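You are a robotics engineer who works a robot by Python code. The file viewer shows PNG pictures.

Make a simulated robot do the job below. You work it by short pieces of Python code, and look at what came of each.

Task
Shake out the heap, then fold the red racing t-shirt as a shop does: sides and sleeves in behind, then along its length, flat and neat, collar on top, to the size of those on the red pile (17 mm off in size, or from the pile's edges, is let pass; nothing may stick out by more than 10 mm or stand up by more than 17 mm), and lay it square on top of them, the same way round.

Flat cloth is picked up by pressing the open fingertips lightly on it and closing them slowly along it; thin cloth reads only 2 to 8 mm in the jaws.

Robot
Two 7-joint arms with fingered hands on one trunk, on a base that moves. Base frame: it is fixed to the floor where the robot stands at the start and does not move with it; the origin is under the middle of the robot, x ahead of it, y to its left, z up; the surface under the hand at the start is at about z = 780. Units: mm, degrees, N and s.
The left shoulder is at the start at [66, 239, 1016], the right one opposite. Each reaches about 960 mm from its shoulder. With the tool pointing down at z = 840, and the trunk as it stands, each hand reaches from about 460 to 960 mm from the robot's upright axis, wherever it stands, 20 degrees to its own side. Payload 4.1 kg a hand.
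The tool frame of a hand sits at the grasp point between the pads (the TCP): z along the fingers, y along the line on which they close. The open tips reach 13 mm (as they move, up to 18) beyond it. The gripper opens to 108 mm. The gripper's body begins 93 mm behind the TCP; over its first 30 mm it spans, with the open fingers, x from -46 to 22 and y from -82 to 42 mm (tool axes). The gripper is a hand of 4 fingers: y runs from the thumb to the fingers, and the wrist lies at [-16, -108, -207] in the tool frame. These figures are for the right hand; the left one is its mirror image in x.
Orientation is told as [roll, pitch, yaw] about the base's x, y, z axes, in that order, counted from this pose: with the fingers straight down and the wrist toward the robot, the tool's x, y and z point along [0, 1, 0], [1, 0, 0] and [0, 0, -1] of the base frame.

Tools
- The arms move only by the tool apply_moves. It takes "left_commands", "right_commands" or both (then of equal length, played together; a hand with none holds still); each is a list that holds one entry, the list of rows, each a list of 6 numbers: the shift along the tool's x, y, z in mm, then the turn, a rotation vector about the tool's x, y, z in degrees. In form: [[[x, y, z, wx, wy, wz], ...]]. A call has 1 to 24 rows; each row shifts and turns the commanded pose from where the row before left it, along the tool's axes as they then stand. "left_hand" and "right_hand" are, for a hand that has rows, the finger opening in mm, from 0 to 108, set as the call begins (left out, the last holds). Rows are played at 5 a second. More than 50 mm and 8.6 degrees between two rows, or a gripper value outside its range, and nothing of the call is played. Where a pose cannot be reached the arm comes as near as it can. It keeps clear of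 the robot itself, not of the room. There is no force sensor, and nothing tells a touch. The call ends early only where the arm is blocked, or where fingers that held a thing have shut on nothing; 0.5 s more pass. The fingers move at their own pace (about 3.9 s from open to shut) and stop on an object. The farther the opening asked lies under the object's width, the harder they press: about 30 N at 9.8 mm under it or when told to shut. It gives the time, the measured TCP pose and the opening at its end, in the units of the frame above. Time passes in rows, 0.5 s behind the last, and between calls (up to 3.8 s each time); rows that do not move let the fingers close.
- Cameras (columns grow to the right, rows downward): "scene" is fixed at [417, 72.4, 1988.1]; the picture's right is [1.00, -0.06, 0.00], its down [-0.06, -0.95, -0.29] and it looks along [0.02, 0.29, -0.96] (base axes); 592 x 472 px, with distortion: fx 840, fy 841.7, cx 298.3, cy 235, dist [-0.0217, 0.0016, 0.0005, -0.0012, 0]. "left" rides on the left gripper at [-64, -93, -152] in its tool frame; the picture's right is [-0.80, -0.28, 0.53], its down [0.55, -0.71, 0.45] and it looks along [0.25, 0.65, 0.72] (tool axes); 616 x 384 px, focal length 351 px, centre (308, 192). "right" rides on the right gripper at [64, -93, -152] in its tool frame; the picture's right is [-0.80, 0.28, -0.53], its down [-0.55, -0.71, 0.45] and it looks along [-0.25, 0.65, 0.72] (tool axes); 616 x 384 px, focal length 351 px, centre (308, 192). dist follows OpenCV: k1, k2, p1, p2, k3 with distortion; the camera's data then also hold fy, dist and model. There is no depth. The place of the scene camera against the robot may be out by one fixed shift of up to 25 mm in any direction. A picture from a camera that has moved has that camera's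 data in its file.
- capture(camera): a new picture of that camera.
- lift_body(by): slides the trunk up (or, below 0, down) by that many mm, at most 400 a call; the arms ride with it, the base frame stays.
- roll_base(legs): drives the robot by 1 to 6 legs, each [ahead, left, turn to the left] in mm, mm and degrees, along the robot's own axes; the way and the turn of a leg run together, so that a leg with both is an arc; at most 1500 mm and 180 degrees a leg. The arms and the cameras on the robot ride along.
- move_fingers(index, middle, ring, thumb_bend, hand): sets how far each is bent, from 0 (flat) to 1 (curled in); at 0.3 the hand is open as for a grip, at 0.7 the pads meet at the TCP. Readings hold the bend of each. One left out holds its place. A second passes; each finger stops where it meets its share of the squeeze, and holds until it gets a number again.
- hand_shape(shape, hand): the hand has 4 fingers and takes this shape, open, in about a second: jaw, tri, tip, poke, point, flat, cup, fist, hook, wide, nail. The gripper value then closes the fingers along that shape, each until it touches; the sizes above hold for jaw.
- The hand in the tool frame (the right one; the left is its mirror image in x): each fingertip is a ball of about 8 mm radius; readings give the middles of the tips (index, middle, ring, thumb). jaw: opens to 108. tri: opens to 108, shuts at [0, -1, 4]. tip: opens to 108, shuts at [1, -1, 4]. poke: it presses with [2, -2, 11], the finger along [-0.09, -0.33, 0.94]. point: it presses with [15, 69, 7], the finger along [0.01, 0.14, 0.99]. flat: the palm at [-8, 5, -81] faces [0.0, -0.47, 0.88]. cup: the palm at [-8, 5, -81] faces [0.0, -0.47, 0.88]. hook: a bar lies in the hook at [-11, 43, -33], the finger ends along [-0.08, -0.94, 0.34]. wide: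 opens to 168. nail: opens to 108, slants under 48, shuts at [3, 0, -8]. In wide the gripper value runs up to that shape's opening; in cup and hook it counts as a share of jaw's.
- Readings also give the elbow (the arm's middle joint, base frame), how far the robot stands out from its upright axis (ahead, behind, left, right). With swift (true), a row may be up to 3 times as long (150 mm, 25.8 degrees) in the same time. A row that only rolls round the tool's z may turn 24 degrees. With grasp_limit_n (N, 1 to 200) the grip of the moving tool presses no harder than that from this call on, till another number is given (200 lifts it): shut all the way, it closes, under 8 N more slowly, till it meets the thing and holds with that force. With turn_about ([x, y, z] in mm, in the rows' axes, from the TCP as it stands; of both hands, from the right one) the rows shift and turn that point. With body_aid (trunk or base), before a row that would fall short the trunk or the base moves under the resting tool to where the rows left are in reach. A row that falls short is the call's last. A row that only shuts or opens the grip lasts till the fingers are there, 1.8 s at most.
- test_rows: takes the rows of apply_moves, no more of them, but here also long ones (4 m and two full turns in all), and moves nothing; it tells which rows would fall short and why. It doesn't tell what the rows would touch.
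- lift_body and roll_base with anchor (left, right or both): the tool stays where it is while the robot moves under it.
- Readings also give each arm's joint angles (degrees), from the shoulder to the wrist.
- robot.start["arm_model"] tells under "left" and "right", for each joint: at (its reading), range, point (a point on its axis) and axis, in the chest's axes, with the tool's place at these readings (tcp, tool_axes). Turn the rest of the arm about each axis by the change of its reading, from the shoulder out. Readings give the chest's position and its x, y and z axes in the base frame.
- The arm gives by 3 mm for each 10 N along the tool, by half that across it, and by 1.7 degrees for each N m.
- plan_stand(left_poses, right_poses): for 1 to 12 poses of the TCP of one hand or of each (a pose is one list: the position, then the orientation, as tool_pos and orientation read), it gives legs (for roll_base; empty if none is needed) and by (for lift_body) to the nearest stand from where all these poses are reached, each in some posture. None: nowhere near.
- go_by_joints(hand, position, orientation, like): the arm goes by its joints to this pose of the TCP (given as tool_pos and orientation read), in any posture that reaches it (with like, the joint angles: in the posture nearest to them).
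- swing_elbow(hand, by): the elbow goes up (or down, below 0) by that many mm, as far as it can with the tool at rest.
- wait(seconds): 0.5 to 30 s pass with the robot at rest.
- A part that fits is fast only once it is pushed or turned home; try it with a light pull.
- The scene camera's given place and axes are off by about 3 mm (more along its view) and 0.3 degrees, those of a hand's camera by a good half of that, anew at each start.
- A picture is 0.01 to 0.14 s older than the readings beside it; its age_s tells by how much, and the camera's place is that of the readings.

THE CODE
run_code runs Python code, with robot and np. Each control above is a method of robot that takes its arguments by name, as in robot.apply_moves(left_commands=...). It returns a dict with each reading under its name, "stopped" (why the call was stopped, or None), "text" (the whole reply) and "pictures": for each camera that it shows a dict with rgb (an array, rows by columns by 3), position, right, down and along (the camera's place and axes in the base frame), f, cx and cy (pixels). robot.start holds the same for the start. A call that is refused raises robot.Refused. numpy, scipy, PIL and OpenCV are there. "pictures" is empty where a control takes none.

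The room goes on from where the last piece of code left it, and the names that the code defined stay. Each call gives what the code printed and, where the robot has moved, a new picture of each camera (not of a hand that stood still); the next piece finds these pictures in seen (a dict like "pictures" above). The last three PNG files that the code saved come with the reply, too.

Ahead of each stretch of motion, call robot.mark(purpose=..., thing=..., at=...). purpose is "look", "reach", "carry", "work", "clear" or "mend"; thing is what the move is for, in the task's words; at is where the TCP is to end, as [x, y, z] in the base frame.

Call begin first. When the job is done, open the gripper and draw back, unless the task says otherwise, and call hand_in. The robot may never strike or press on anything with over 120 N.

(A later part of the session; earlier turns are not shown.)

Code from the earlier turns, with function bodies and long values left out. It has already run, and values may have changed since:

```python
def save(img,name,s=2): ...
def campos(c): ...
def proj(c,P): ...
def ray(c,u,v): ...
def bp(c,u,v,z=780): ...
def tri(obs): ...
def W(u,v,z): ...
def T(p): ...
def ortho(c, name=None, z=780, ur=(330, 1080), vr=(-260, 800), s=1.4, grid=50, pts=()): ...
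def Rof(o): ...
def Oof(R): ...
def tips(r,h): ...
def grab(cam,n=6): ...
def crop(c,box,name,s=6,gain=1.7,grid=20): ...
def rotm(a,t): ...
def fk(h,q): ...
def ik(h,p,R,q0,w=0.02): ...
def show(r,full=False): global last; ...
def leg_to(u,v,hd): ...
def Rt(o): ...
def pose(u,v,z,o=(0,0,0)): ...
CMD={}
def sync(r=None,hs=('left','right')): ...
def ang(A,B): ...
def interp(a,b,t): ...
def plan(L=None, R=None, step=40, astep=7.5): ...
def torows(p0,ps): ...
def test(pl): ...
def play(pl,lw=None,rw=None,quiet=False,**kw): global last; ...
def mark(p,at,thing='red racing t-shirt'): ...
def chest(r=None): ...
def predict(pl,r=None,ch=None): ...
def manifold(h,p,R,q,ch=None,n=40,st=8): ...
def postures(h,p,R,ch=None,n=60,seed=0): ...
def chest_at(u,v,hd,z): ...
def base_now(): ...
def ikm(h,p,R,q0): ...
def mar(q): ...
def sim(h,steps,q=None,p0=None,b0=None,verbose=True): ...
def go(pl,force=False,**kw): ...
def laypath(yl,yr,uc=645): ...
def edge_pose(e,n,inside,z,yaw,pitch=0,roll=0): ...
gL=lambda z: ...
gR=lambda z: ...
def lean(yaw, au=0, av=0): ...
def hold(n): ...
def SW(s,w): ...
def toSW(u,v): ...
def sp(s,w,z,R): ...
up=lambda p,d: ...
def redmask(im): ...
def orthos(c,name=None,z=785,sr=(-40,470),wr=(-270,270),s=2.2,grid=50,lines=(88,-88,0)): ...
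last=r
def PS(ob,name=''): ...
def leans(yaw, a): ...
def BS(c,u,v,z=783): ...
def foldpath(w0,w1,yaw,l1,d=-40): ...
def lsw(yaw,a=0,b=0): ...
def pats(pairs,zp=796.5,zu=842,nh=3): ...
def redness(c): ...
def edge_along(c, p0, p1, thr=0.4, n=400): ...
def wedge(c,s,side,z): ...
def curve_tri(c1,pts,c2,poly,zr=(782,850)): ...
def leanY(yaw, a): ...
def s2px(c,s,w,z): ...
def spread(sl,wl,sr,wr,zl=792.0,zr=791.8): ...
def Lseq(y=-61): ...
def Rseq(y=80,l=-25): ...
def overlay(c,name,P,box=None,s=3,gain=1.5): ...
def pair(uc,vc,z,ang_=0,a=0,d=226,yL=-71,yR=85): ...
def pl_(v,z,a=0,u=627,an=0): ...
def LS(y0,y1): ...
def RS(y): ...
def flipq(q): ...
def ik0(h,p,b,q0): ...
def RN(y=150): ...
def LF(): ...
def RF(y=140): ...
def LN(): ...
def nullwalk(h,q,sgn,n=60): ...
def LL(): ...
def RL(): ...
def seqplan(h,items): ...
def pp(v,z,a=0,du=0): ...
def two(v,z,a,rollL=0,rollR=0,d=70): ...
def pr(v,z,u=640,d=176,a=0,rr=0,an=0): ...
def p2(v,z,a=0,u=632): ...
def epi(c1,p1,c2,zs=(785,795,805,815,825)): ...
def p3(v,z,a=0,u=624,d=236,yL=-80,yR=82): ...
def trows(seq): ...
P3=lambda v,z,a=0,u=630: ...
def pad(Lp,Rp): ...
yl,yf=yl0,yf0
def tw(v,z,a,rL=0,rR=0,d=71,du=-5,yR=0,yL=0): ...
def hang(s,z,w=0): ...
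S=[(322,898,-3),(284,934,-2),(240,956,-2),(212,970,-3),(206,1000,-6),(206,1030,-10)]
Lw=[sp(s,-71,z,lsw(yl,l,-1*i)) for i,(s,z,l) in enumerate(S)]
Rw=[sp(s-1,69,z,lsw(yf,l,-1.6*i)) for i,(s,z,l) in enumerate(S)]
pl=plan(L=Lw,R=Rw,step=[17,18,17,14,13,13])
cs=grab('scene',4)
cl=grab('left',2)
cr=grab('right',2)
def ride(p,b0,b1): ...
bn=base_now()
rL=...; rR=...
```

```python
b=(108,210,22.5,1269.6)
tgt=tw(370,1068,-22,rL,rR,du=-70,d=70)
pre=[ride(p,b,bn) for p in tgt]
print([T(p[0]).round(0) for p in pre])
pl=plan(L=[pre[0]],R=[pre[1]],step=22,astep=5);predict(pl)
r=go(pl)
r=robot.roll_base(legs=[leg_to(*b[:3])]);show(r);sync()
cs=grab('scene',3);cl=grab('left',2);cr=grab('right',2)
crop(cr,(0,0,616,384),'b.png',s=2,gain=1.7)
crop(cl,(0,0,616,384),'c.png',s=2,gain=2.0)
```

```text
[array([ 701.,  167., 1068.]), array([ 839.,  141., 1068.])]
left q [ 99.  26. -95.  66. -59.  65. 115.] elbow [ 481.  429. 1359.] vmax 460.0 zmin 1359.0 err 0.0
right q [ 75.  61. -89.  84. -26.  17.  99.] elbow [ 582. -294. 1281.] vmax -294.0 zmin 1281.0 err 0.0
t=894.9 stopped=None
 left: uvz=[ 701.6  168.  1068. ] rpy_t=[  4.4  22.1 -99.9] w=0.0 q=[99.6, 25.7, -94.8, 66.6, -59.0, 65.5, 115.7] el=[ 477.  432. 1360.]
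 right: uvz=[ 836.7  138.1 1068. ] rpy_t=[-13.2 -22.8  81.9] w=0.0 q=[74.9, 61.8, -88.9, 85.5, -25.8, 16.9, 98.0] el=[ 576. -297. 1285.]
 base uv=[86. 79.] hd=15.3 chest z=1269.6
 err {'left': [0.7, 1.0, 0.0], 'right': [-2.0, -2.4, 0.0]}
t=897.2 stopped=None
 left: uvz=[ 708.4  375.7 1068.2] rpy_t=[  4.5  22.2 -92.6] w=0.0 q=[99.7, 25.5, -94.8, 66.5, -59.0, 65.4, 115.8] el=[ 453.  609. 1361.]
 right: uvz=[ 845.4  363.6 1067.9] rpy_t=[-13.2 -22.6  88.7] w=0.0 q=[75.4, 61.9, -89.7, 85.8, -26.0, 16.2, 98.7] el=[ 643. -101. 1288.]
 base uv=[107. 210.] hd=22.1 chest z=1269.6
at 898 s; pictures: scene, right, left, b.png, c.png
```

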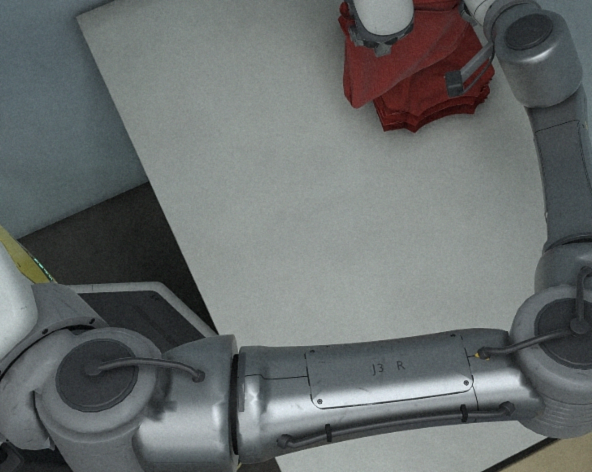

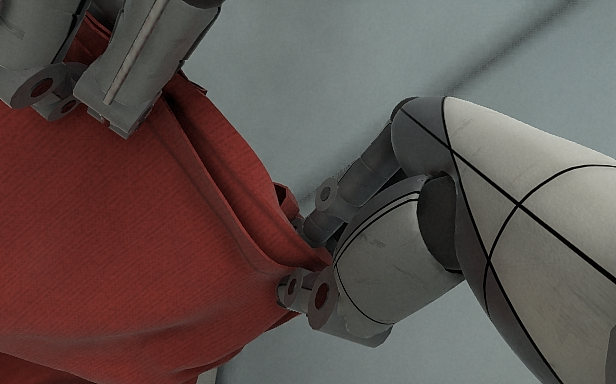

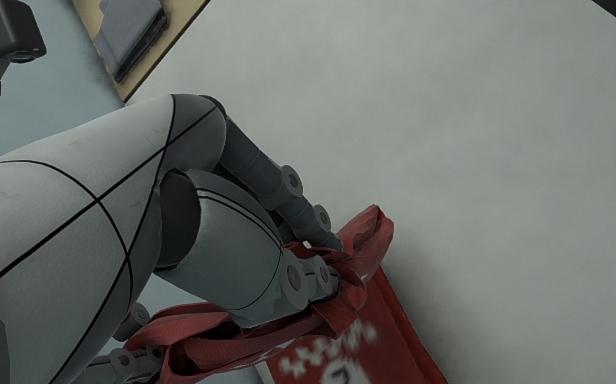

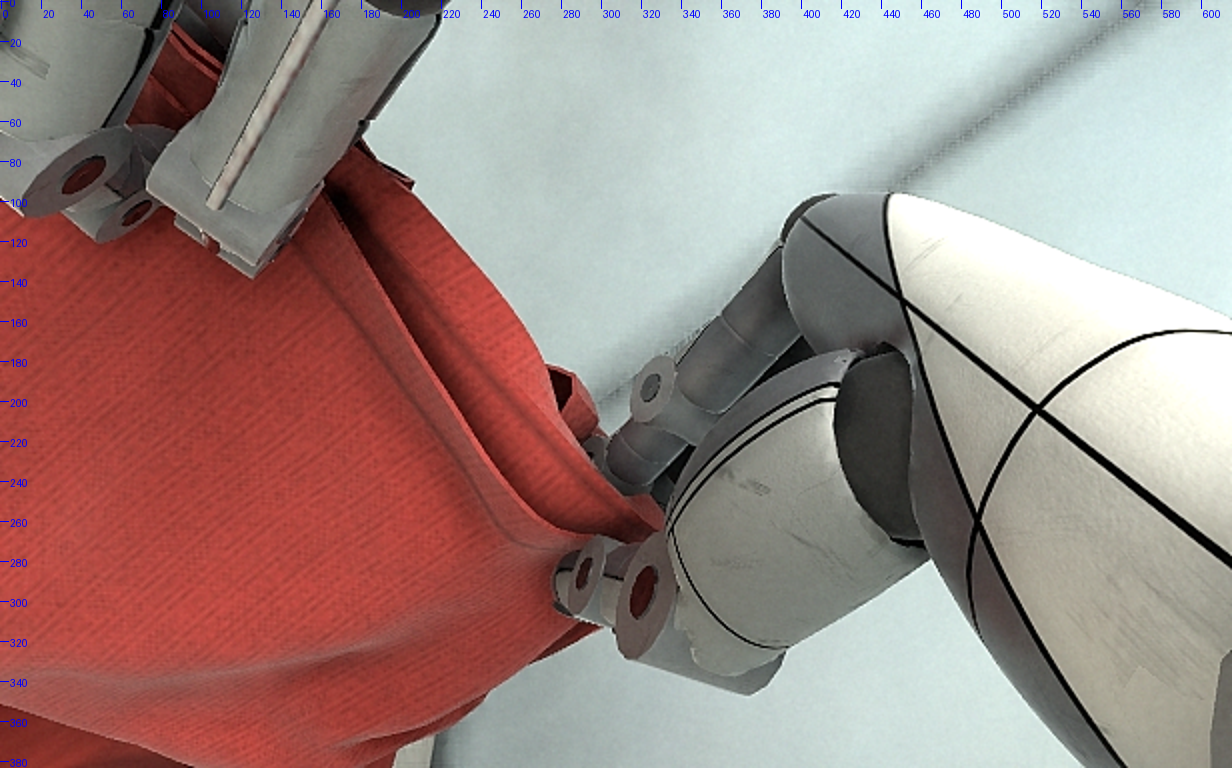

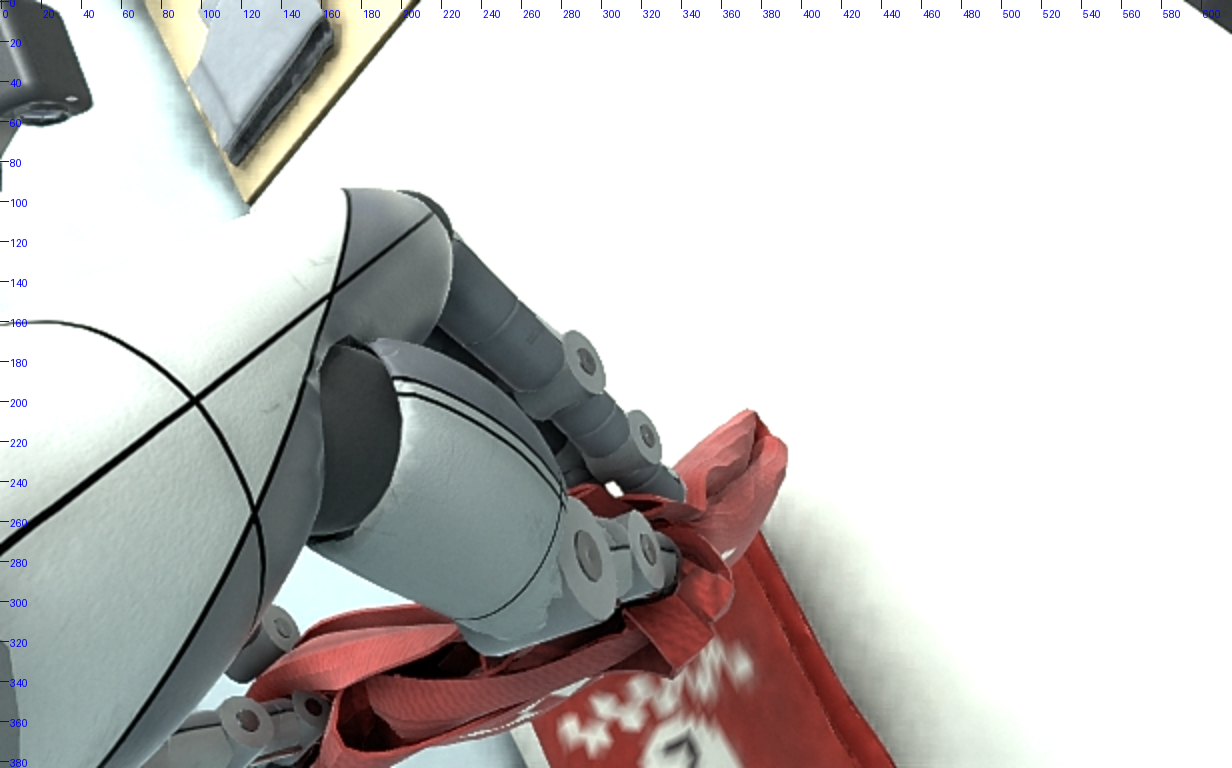

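```python
cs=grab('scene',6)
crop(cs,(320,0,520,140),'a.png',s=6,gain=1.9)
PS([(cl,376,204),(cs,355,107)],'near bottom corner')
for p in [(380,95),(410,73),(450,58),(470,48)]:
    print(p,[T(bp(cs,*p,z)).round(0).tolist() for z in (890,910,930)])
```

```text
near bottom corner [443.8 100.5] [691.7 335.3 913.5] [[-1.4, 0.7], [-1.0, 0.4]]
(380, 95) [[741.0, 346.0, 890.0], [735.0, 338.0, 910.0], [728.0, 330.0, 930.0]]
(410, 73) [[797.0, 359.0, 890.0], [789.0, 351.0, 910.0], [782.0, 342.0, 930.0]]
(450, 58) [[861.0, 355.0, 890.0], [853.0, 347.0, 910.0], [844.0, 339.0, 930.0]]
(470, 48) [[896.0, 357.0, 890.0], [887.0, 349.0, 910.0], [878.0, 341.0, 930.0]]
at 898 s; pictures: a.png
```

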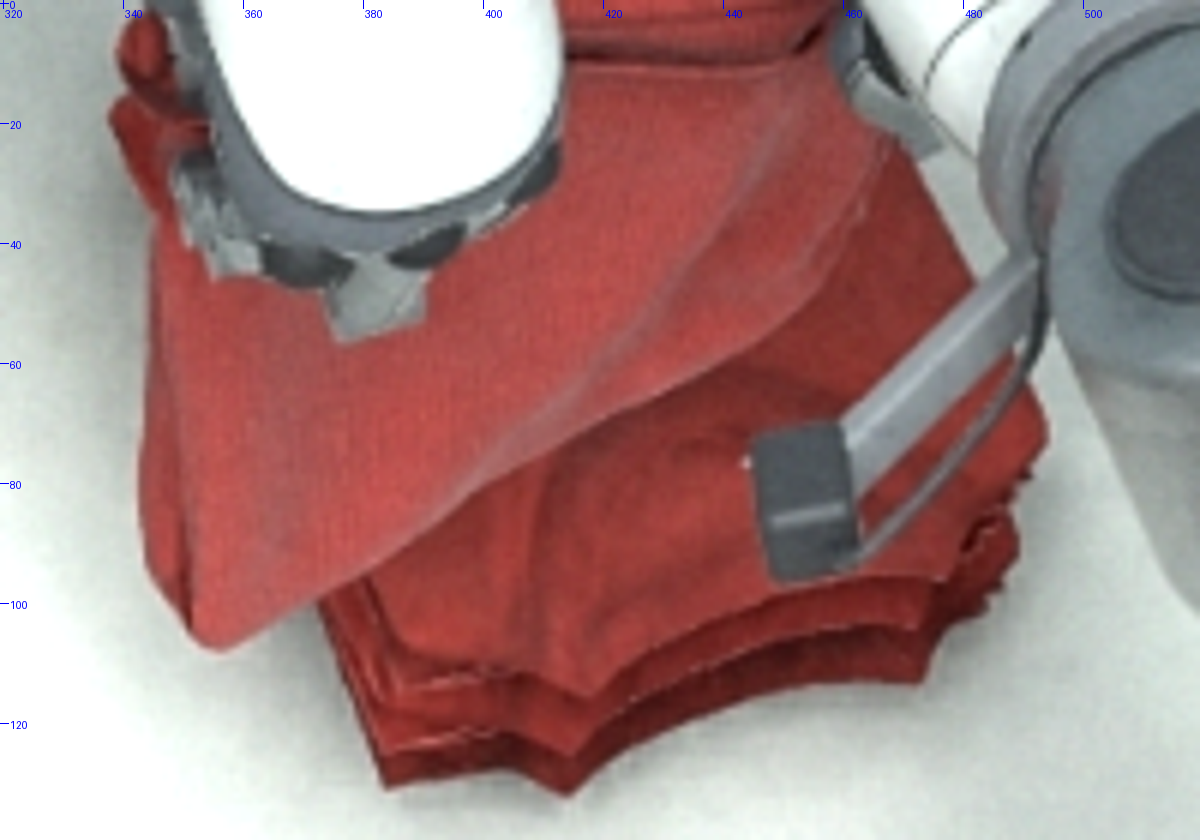

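```python
TW=lambda v,z,a=-26,du=-5:tw(v,z,a,-6,-14,d=69.5,du=du)
path=[TW(480,1045,-24,-20),TW(580,1028),TW(578,985),TW(545,975),TW(505,964),TW(465,940),TW(440,920),TW(412,892),TW(395,875),TW(388,869)]
trows(path)
for cz in (1269.6,1235):
    b=(107,210,22.1,cz)
    for i,h in enumerate(['left','right']):
        p1=ride(CMD[h],base_now(),b)
        q,res=sim(h,[(p[i],None) for p in path],p0=p1,b0=b,verbose=False)
        print(cz,h,[(round(float(e),1),round(float(v)),round(float(m))) for e,v,m in res])
```

```text
every row is in reach
left fingertips at the last pose, as now bent (base frame): [[564.0, 649.0, 861.0], [582.0, 651.0, 863.0], [598.0, 661.0, 869.0], [567.0, 667.0, 871.0]]
right fingertips at the last pose, as now bent (base frame): [[695.0, 696.0, 864.0], [713.0, 704.0, 867.0], [728.0, 705.0, 875.0], [708.0, 686.0, 860.0]]
1269.6 left [(0.0, 614, 43), (0.0, 618, 26), (0.0, 608, 25), (0.0, 603, 29), (0.0, 590, 32), (0.0, 570, 32), (0.0, 553, 31), (0.0, 529, 28), (0.0, 512, 25), (0.0, 505, 24)]
1269.6 right [(0.0, 35, 53), (0.2, 195, 14), (1.9, 204, 0), (0.0, 168, 11), (0.0, 127, 16), (0.0, 94, 19), (0.0, 76, 19), (0.0, 60, 19), (0.0, 51, 19), (0.0, 48, 19)]
1235 left [(0.0, 614, 40), (0.0, 618, 27), (0.0, 613, 26), (0.0, 608, 31), (0.0, 596, 34), (0.0, 577, 35), (0.0, 562, 34), (0.0, 541, 32), (0.0, 526, 30), (0.0, 520, 29)]
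1235 right [(0.0, 31, 54), (0.0, 188, 15), (0.2, 196, 13), (0.0, 132, 35), (0.0, 82, 45), (0.0, 43, 49), (0.0, 22, 51), (0.0, 3, 53), (0.0, -7, 54), (0.0, -11, 54)]
at 898 s; pictures: scene
```

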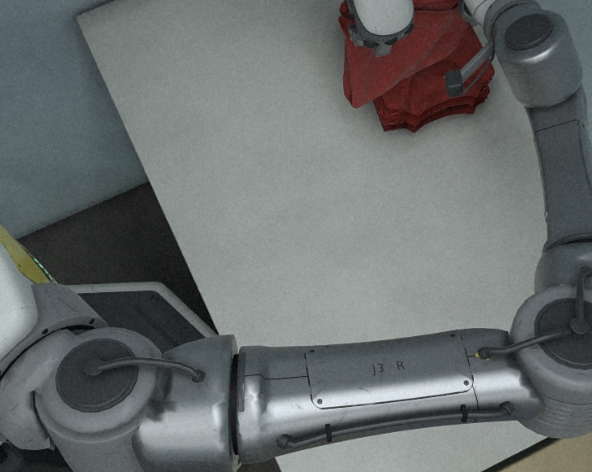

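```python
import inspect
c=grab('scene',3)
crop(c,(0,0,592,472),'s.png',2,1.0)
```

```text
at 898 s; pictures: s.png
```

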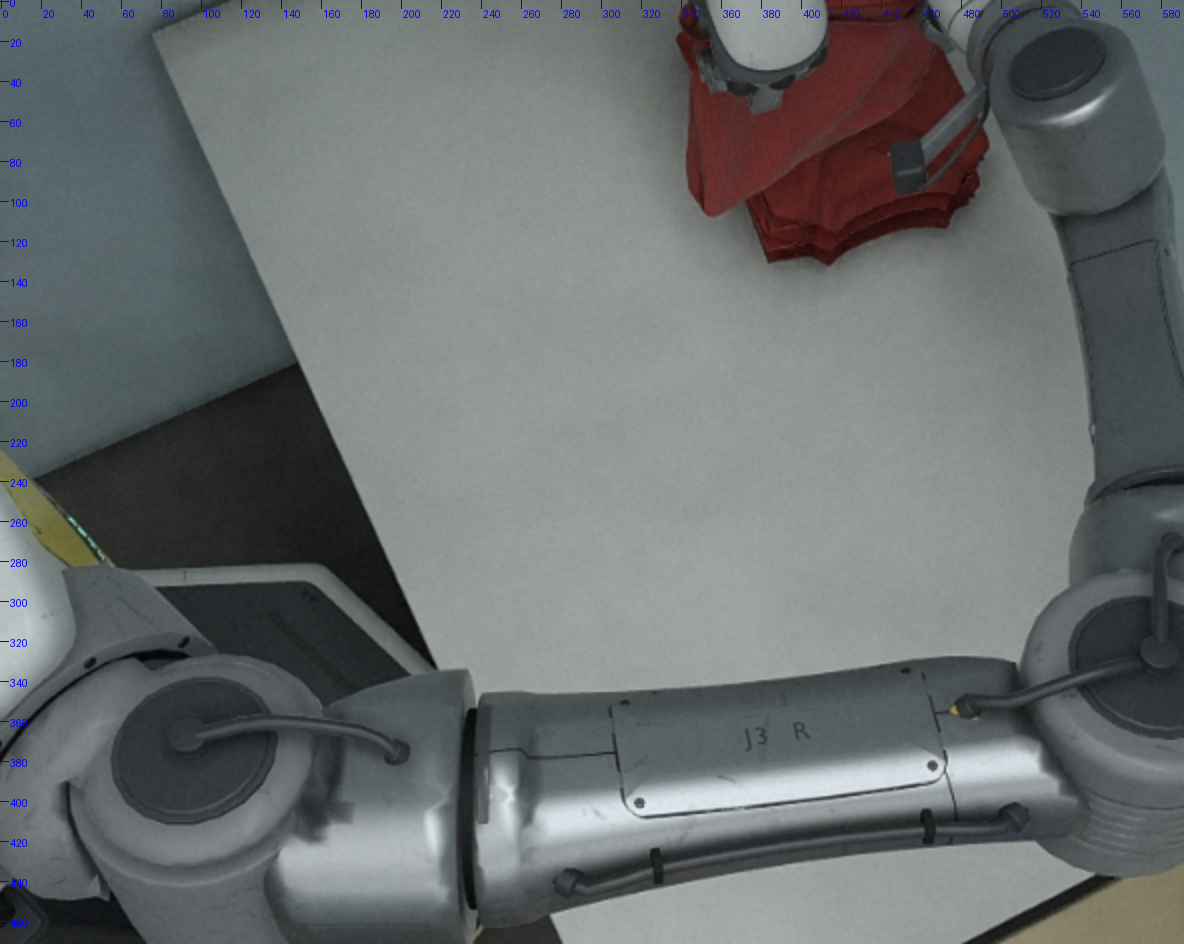

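```python
cl=grab('left',3);cr=grab('right',3)
crop(cl,(0,0,616,384),'l.png',2,1.2);crop(cr,(0,0,616,384),'r.png',2,1.2)
show(last)
print(T(cl['position']),T(cr['position']))
```

```text
t=897.2 stopped=None
 left: uvz=[ 708.4  375.7 1068.2] rpy_t=[  4.5  22.2 -92.6] w=0.0 q=[99.7, 25.5, -94.8, 66.5, -59.0, 65.4, 115.8] el=[ 453.  609. 1361.]
 right: uvz=[ 845.4  363.6 1067.9] rpy_t=[-13.2 -22.6  88.7] w=0.0 q=[75.4, 61.9, -89.7, 85.8, -26.0, 16.2, 98.7] el=[ 643. -101. 1288.]
 base uv=[107. 210.] hd=22.1 chest z=1269.6
[ 634.2380805   410.17779956 1238.5       ] [ 744.26836787  229.50373982 1155.3       ]
at 898 s; pictures: l.png, r.png
```

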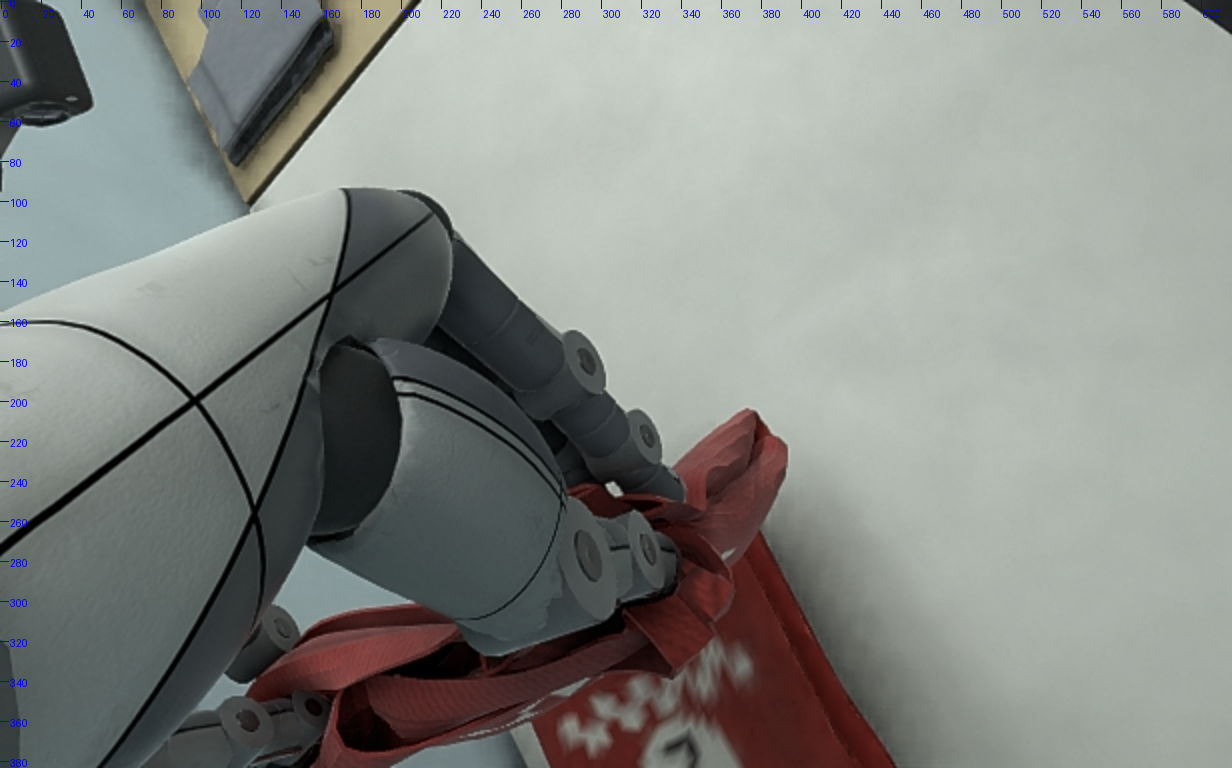

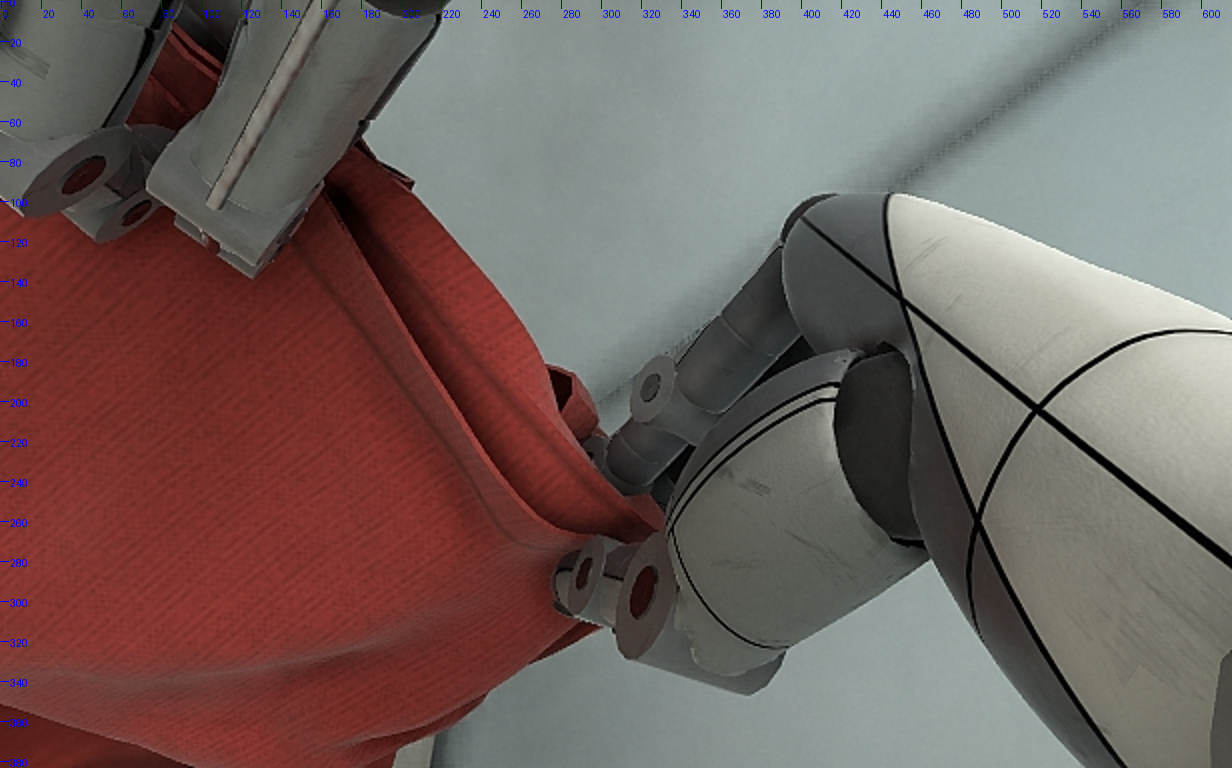

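```python
print(base_now())
for p in path: print(T(p[0][0]).round(0),T(p[1][0]).round(0))
trows(path)
```

```text
[ 106.55656295  210.08045814   22.1        1269.6       ]
[ 765.  484. 1045.] [ 904.  476. 1045.]
[ 786.  584. 1028.] [ 925.  576. 1028.]
[786. 582. 985.] [925. 574. 985.]
[784. 549. 975.] [923. 541. 975.]
[781. 509. 964.] [920. 501. 964.]
[779. 469. 940.] [918. 461. 940.]
[777. 444. 920.] [916. 436. 920.]
[775. 416. 892.] [914. 408. 892.]
[774. 399. 875.] [913. 391. 875.]
[774. 392. 869.] [913. 384. 869.]
every row is in reach
left fingertips at the last pose, as now bent (base frame): [[564.0, 649.0, 861.0], [582.0, 651.0, 863.0], [598.0, 661.0, 869.0], [567.0, 667.0, 871.0]]
right fingertips at the last pose, as now bent (base frame): [[695.0, 696.0, 864.0], [713.0, 704.0, 867.0], [728.0, 705.0, 875.0], [708.0, 686.0, 860.0]]
at 898 s; pictures: scene
```

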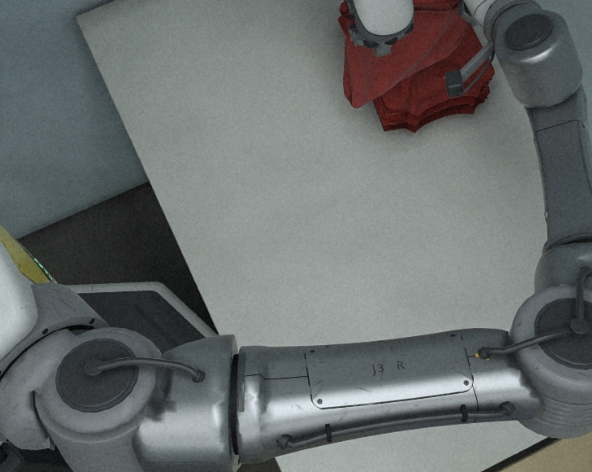

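```python
b=base_now()
for dz in (0,-35):
    print('dz',dz)
    b1=b+[0,0,0,dz]
    for i,h in enumerate(('left','right')):
        sim(h,[(up(CMD[h],dz),b1)]+[(p[i],None) for p in path])
```

```text
dz 0
  l [ 708.  376. 1068.] q [ 99.  25. -95.  64. -59.  66. 114.] el [ 454.  603. 1356.] vmax 603 marg 48 err 0.0
  l [ 765.  484. 1045.] q [ 94.  24. -96.  45. -57.  72.  96.] el [ 455.  612. 1321.] vmax 614 marg 43 err 0.0
  l [ 786.  584. 1028.] q [ 90.  23. -97.  28. -56.  78.  81.] el [ 455.  613. 1292.] vmax 618 marg 26 err 0.0
  l [786. 582. 985.] q [ 87.  21. -98.  26. -56.  75.  80.] el [ 457.  608. 1266.] vmax 608 marg 24 err 0.0
  l [784. 549. 975.] q [ 87.  20. -98.  30. -57.  73.  84.] el [ 459.  602. 1266.] vmax 602 marg 28 err 0.0
  l [781. 509. 964.] q [ 87.  18. -99.  34. -58.  70.  89.] el [ 464.  590. 1264.] vmax 590 marg 32 err 0.0
  l [779. 469. 940.] q [ 87.  15. -99.  34. -59.  68.  92.] el [ 469.  569. 1251.] vmax 569 marg 32 err 0.0
  l [777. 444. 920.] q [  86.   12. -100.   33.  -59.   66.   93.] el [ 472.  553. 1239.] vmax 553 marg 31 err 0.0
  l [775. 416. 892.] q [  84.    7. -100.   29.  -59.   64.   94.] el [ 474.  528. 1219.] vmax 528 marg 27 err 0.0
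  l [774. 399. 875.] q [  83.    4. -101.   27.  -59.   64.   94.] el [ 474.  511. 1206.] vmax 511 marg 25 err 0.0
  l [774. 392. 869.] q [  82.    3. -101.   25.  -59.   64.   94.] el [ 474.  504. 1201.] vmax 504 marg 23 err 0.0
  r [ 845.  364. 1068.] q [ 75.  60. -89.  83. -25.  18.  98.] el [ 641.  -97. 1281.] vmax -97 marg 58 err 0.0
  r [ 904.  476. 1045.] q [ 75.  39. -87.  54. -19.  25.  91.] el [ 658.   35. 1232.] vmax 35 marg 52 err 0.0
  r [ 925.  576. 1028.] q [  81.   13. -116.   16.   24.   39.   75.] el [ 613.  195. 1201.] vmax 195 marg 14 err 0.2
  r [925. 574. 985.] q [  82.   10. -147.   21.   66.   39.   61.] el [ 608.  204. 1197.] vmax 204 marg 0 err 2.1
  r [923. 541. 975.] q [  87.   19. -136.   42.   68.   33.   44.] el [ 633.  168. 1246.] vmax 168 marg 11 err 0.0
  r [920. 501. 964.] q [  87.   26. -131.   53.   70.   30.   34.] el [ 648.  128. 1263.] vmax 128 marg 16 err 0.0
  r [918. 461. 940.] q [  85.   31. -129.   59.   70.   30.   27.] el [ 655.   94. 1259.] vmax 94 marg 18 err 0.0
  r [916. 436. 920.] q [  83.   33. -128.   60.   71.   31.   24.] el [ 657.   76. 1250.] vmax 76 marg 19 err 0.0
  r [914. 408. 892.] q [  80.   35. -128.   60.   70.   33.   22.] el [ 657.   60. 1234.] vmax 60 marg 19 err 0.0
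  r [913. 391. 875.] q [  78.   35. -128.   60.   70.   34.   20.] el [ 656.   52. 1223.] vmax 52 marg 19 err 0.0
  r [913. 384. 869.] q [  77.   36. -128.   60.   70.   35.   20.] el [ 656.   48. 1219.] vmax 48 marg 19 err 0.0
dz -35
  l [ 708.  376. 1033.] q [ 99.  25. -95.  64. -59.  66. 114.] el [ 454.  603. 1321.] vmax 603 marg 48 err 0.0
  l [ 765.  484. 1045.] q [ 96.  25. -95.  45. -56.  75.  96.] el [ 453.  612. 1305.] vmax 614 marg 40 err 0.0
  l [ 786.  584. 1028.] q [ 93.  24. -97.  29. -55.  80.  82.] el [ 454.  614. 1277.] vmax 618 marg 27 err 0.0
  l [786. 582. 985.] q [ 90.  23. -98.  28. -56.  77.  81.] el [ 455.  613. 1253.] vmax 613 marg 26 err 0.0
  l [784. 549. 975.] q [ 90.  22. -98.  32. -57.  75.  85.] el [ 458.  607. 1253.] vmax 607 marg 30 err 0.0
  l [781. 509. 964.] q [ 90.  20. -98.  36. -58.  72.  90.] el [ 463.  595. 1251.] vmax 595 marg 34 err 0.0
  l [779. 469. 940.] q [ 89.  17. -99.  37. -58.  69.  94.] el [ 469.  577. 1239.] vmax 577 marg 35 err 0.0
  l [777. 444. 920.] q [ 89.  14. -99.  36. -59.  68.  95.] el [ 472.  561. 1228.] vmax 561 marg 34 err 0.0
  l [775. 416. 892.] q [  87.   10. -100.   34.  -59.   66.   97.] el [ 476.  540. 1209.] vmax 540 marg 32 err 0.0
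  l [774. 399. 875.] q [  86.    8. -100.   32.  -60.   65.   97.] el [ 477.  525. 1197.] vmax 525 marg 30 err 0.0
  l [774. 392. 869.] q [  86.    6. -100.   31.  -60.   64.   97.] el [ 477.  519. 1193.] vmax 519 marg 29 err 0.0
  r [ 845.  364. 1033.] q [ 75.  60. -89.  83. -25.  18.  98.] el [ 641.  -97. 1246.] vmax -97 marg 58 err 0.0
  r [ 904.  476. 1045.] q [ 79.  41. -89.  56. -19.  26.  94.] el [ 661.   31. 1223.] vmax 31 marg 54 err 0.0
  r [ 925.  576. 1028.] q [ 81.  16. -94.  17.  -5.  40.  84.] el [ 619.  189. 1179.] vmax 189 marg 15 err 0.0
  r [925. 574. 985.] q [  80.   13. -118.   15.   26.   39.   74.] el [ 611.  196. 1160.] vmax 196 marg 13 err 0.2
  r [923. 541. 975.] q [  80.   25. -107.   37.   21.   29.   67.] el [ 642.  132. 1187.] vmax 132 marg 35 err 0.0
  r [920. 501. 964.] q [  78.   32. -103.   48.   18.   25.   64.] el [ 653.   83. 1189.] vmax 83 marg 44 err 0.0
  r [918. 461. 940.] q [ 74.  37. -99.  54.  17.  24.  60.] el [ 655.   44. 1177.] vmax 44 marg 48 err 0.0
  r [916. 436. 920.] q [ 71.  39. -97.  56.  16.  24.  57.] el [ 652.   23. 1165.] vmax 23 marg 50 err 0.0
  r [914. 408. 892.] q [ 67.  41. -95.  56.  16.  25.  54.] el [ 647.    4. 1147.] vmax 4 marg 52 err 0.0
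  r [913. 391. 875.] q [ 65.  41. -94.  56.  16.  26.  52.] el [ 643.   -7. 1136.] vmax -7 marg 53 err 0.0
  r [913. 384. 869.] q [ 64.  42. -94.  56.  16.  26.  51.] el [ 642.  -11. 1132.] vmax -11 marg 53 err 0.0
at 898 s; pictures: none, as the robot has not moved
```

```python
mark('carry',path[4][0])
r=robot.lift_body(by=-35);show(r);sync()
pl=plan(L=[p[0] for p in path[:5]],R=[p[1] for p in path[:5]],step=[25,22,15,12,12])
print(len(pl['left']))
r=go(pl)
cl=grab('left',3);cr=grab('right',3);c=grab('scene',3)
crop(cl,(0,0,616,384),'l.png',2,1.2);crop(cr,(0,0,616,384),'r.png',2,1.2);crop(c,(280,0,592,200),'s.png',4,1.2)
```

```text
t=898.8 stopped=None
 left: uvz=[ 707.7  376.2 1033.7] rpy_t=[  4.6  22.2 -92.6] w=0.0 q=[99.5, 25.7, -94.6, 66.6, -59.4, 65.5, 115.8] el=[ 452.  610. 1326.]
 right: uvz=[ 844.5  363.7 1033.1] rpy_t=[-13.3 -22.6  88.7] w=0.0 q=[75.2, 61.8, -89.5, 85.8, -26.3, 16.1, 98.8] el=[ 643. -101. 1253.]
 base uv=[107. 210.] hd=22.1 chest z=1235.8
21
t=904.4 stopped=None
 left: uvz=[782.9 509.9 963.1] rpy_t=[  4.6  26.4 -92.7] w=0.0 q=[90.7, 21.5, -96.8, 39.3, -59.4, 71.6, 92.3] el=[ 461.  604. 1256.]
 right: uvz=[921.5 501.3 962.9] rpy_t=[-13.  -26.6  89.2] w=0.0 q=[70.5, 31.6, -81.1, 43.9, -18.2, 28.3, 83.3] el=[ 650.   73. 1151.]
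 base uv=[107. 210.] hd=22.1 chest z=1234.4
 err {'left': [1.5, 0.4, -0.9], 'right': [1.1, 0.8, -1.1]}
at 904 s; pictures: scene, right, left, l.png, r.png, s.png
```

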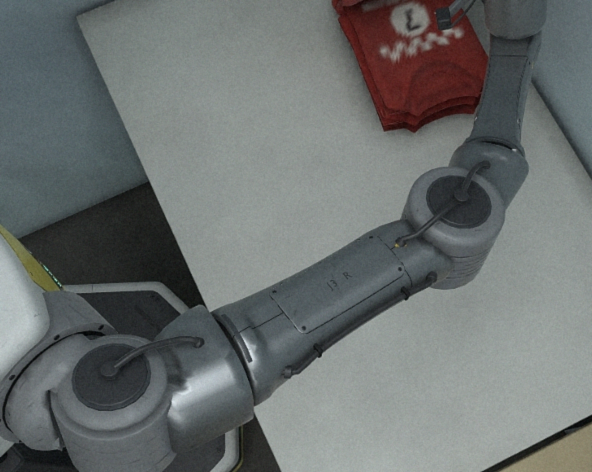

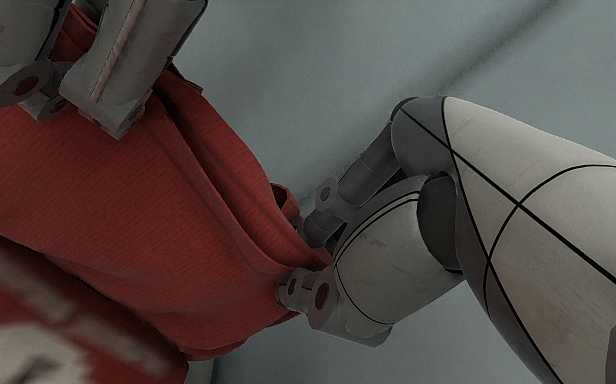

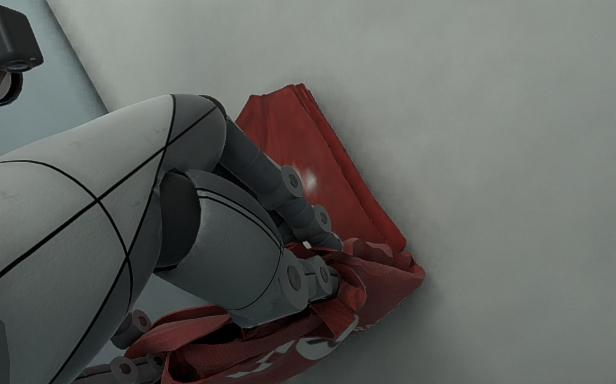

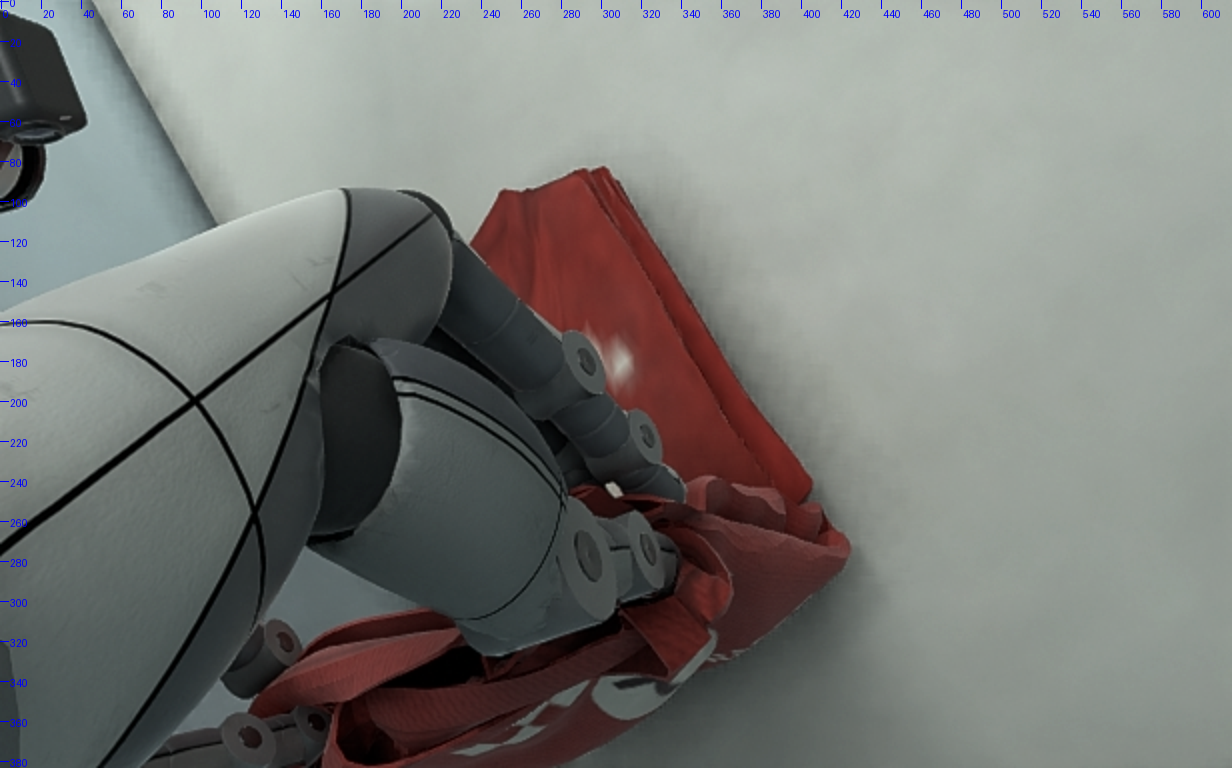

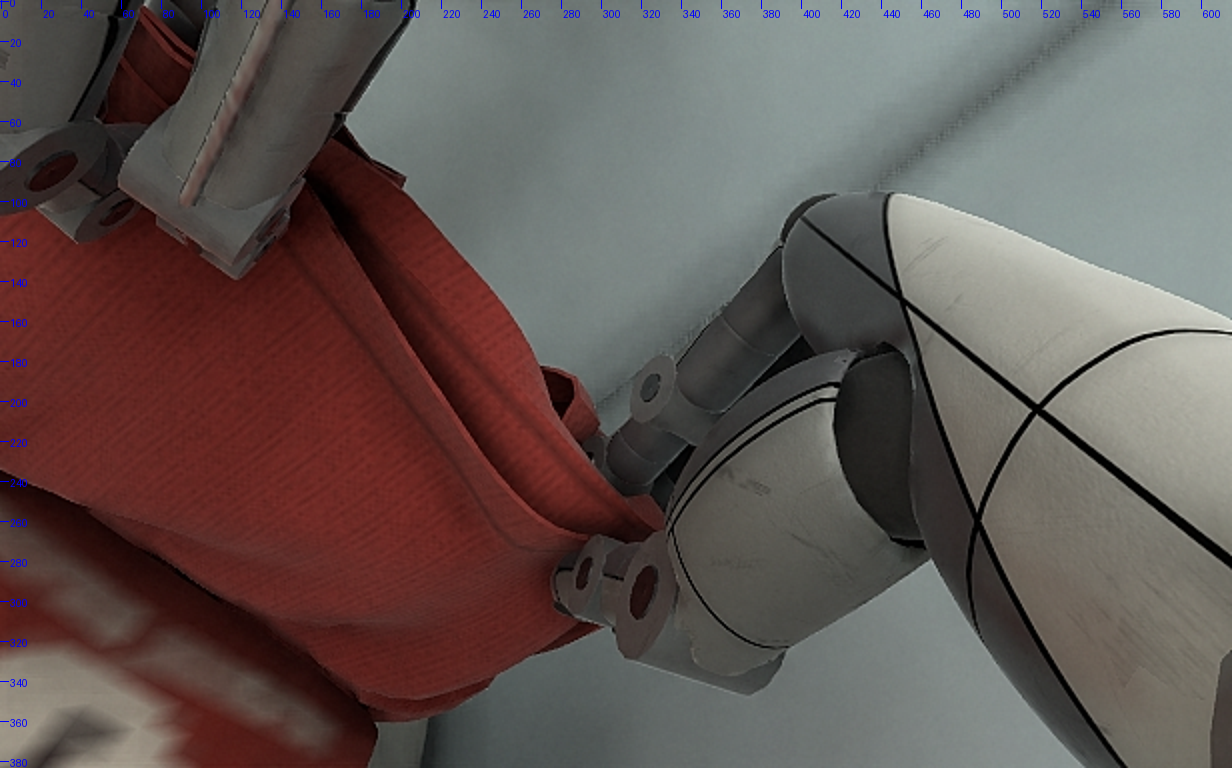

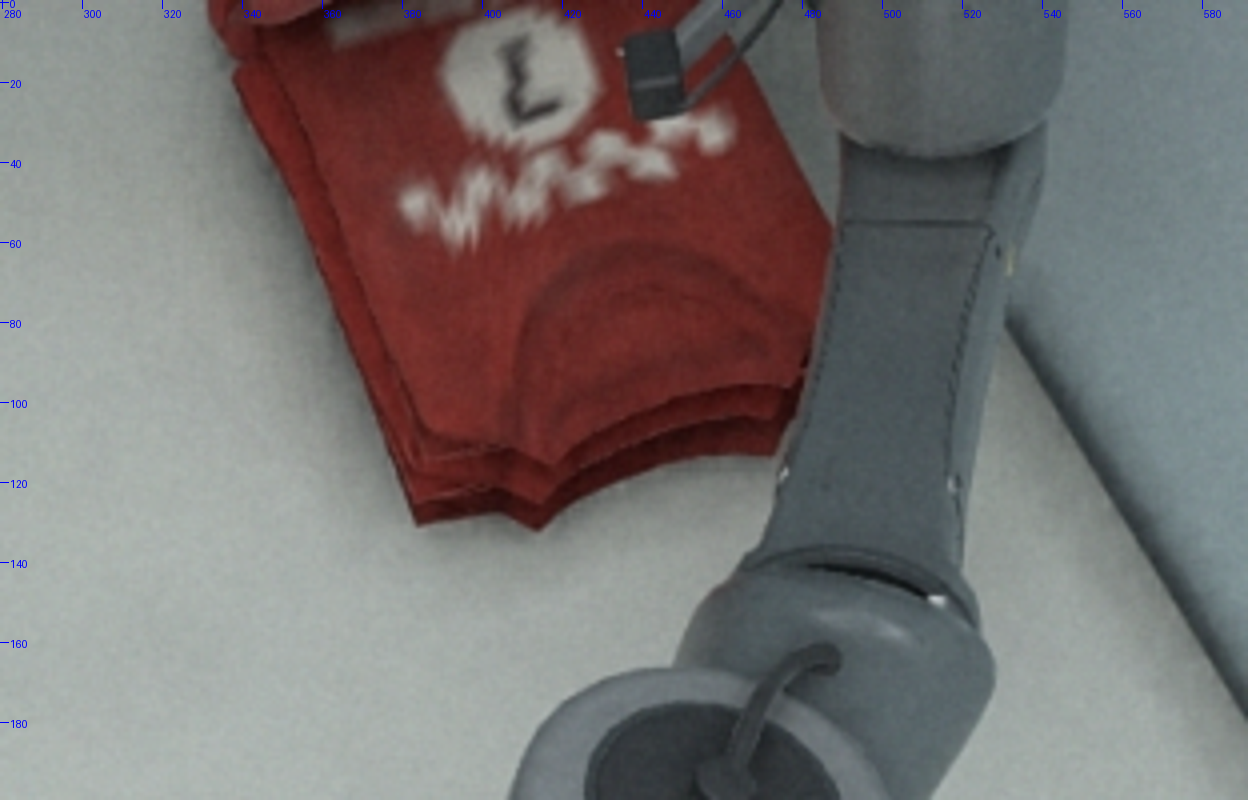

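```python
for z in (800,815,830,845):
    print(z,'L near corner',T(bp(cl,424,271,z)).round(0),'L',T(bp(cl,410,252,z)).round(0),'S',T(bp(c,332,5,z)).round(0),T(bp(c,337,14,z)).round(0),'R',T(bp(cr,195,359,z)).round(0),T(bp(cr,240,345,z)).round(0))
ortho(cl,'ol.png',z=836,ur=(700,1000),vr=(260,640),s=3,grid=20)
ortho(cr,'or.png',z=836,ur=(700,1000),vr=(360,740),s=3,grid=20)
ortho(c,'os.png',z=836,ur=(700,1000),vr=(260,640),s=3,grid=20)
```

```text
800 L near corner [769. 554. 800.] L [768. 534. 800.] S [772. 559. 800.] [772. 540. 800.] R [972. 552. 800.] [1018.  589.  800.]
815 L near corner [766. 553. 815.] L [765. 534. 815.] S [767. 550. 815.] [767. 532. 815.] R [962. 540. 815.] [1006.  575.  815.]
830 L near corner [763. 552. 830.] L [763. 533. 830.] S [762. 542. 830.] [762. 524. 830.] R [953. 528. 830.] [994. 561. 830.]
845 L near corner [760. 551. 845.] L [760. 533. 845.] S [758. 534. 845.] [757. 516. 845.] R [944. 516. 845.] [982. 546. 845.]
at 904 s; pictures: ol.png, or.png, os.png
```

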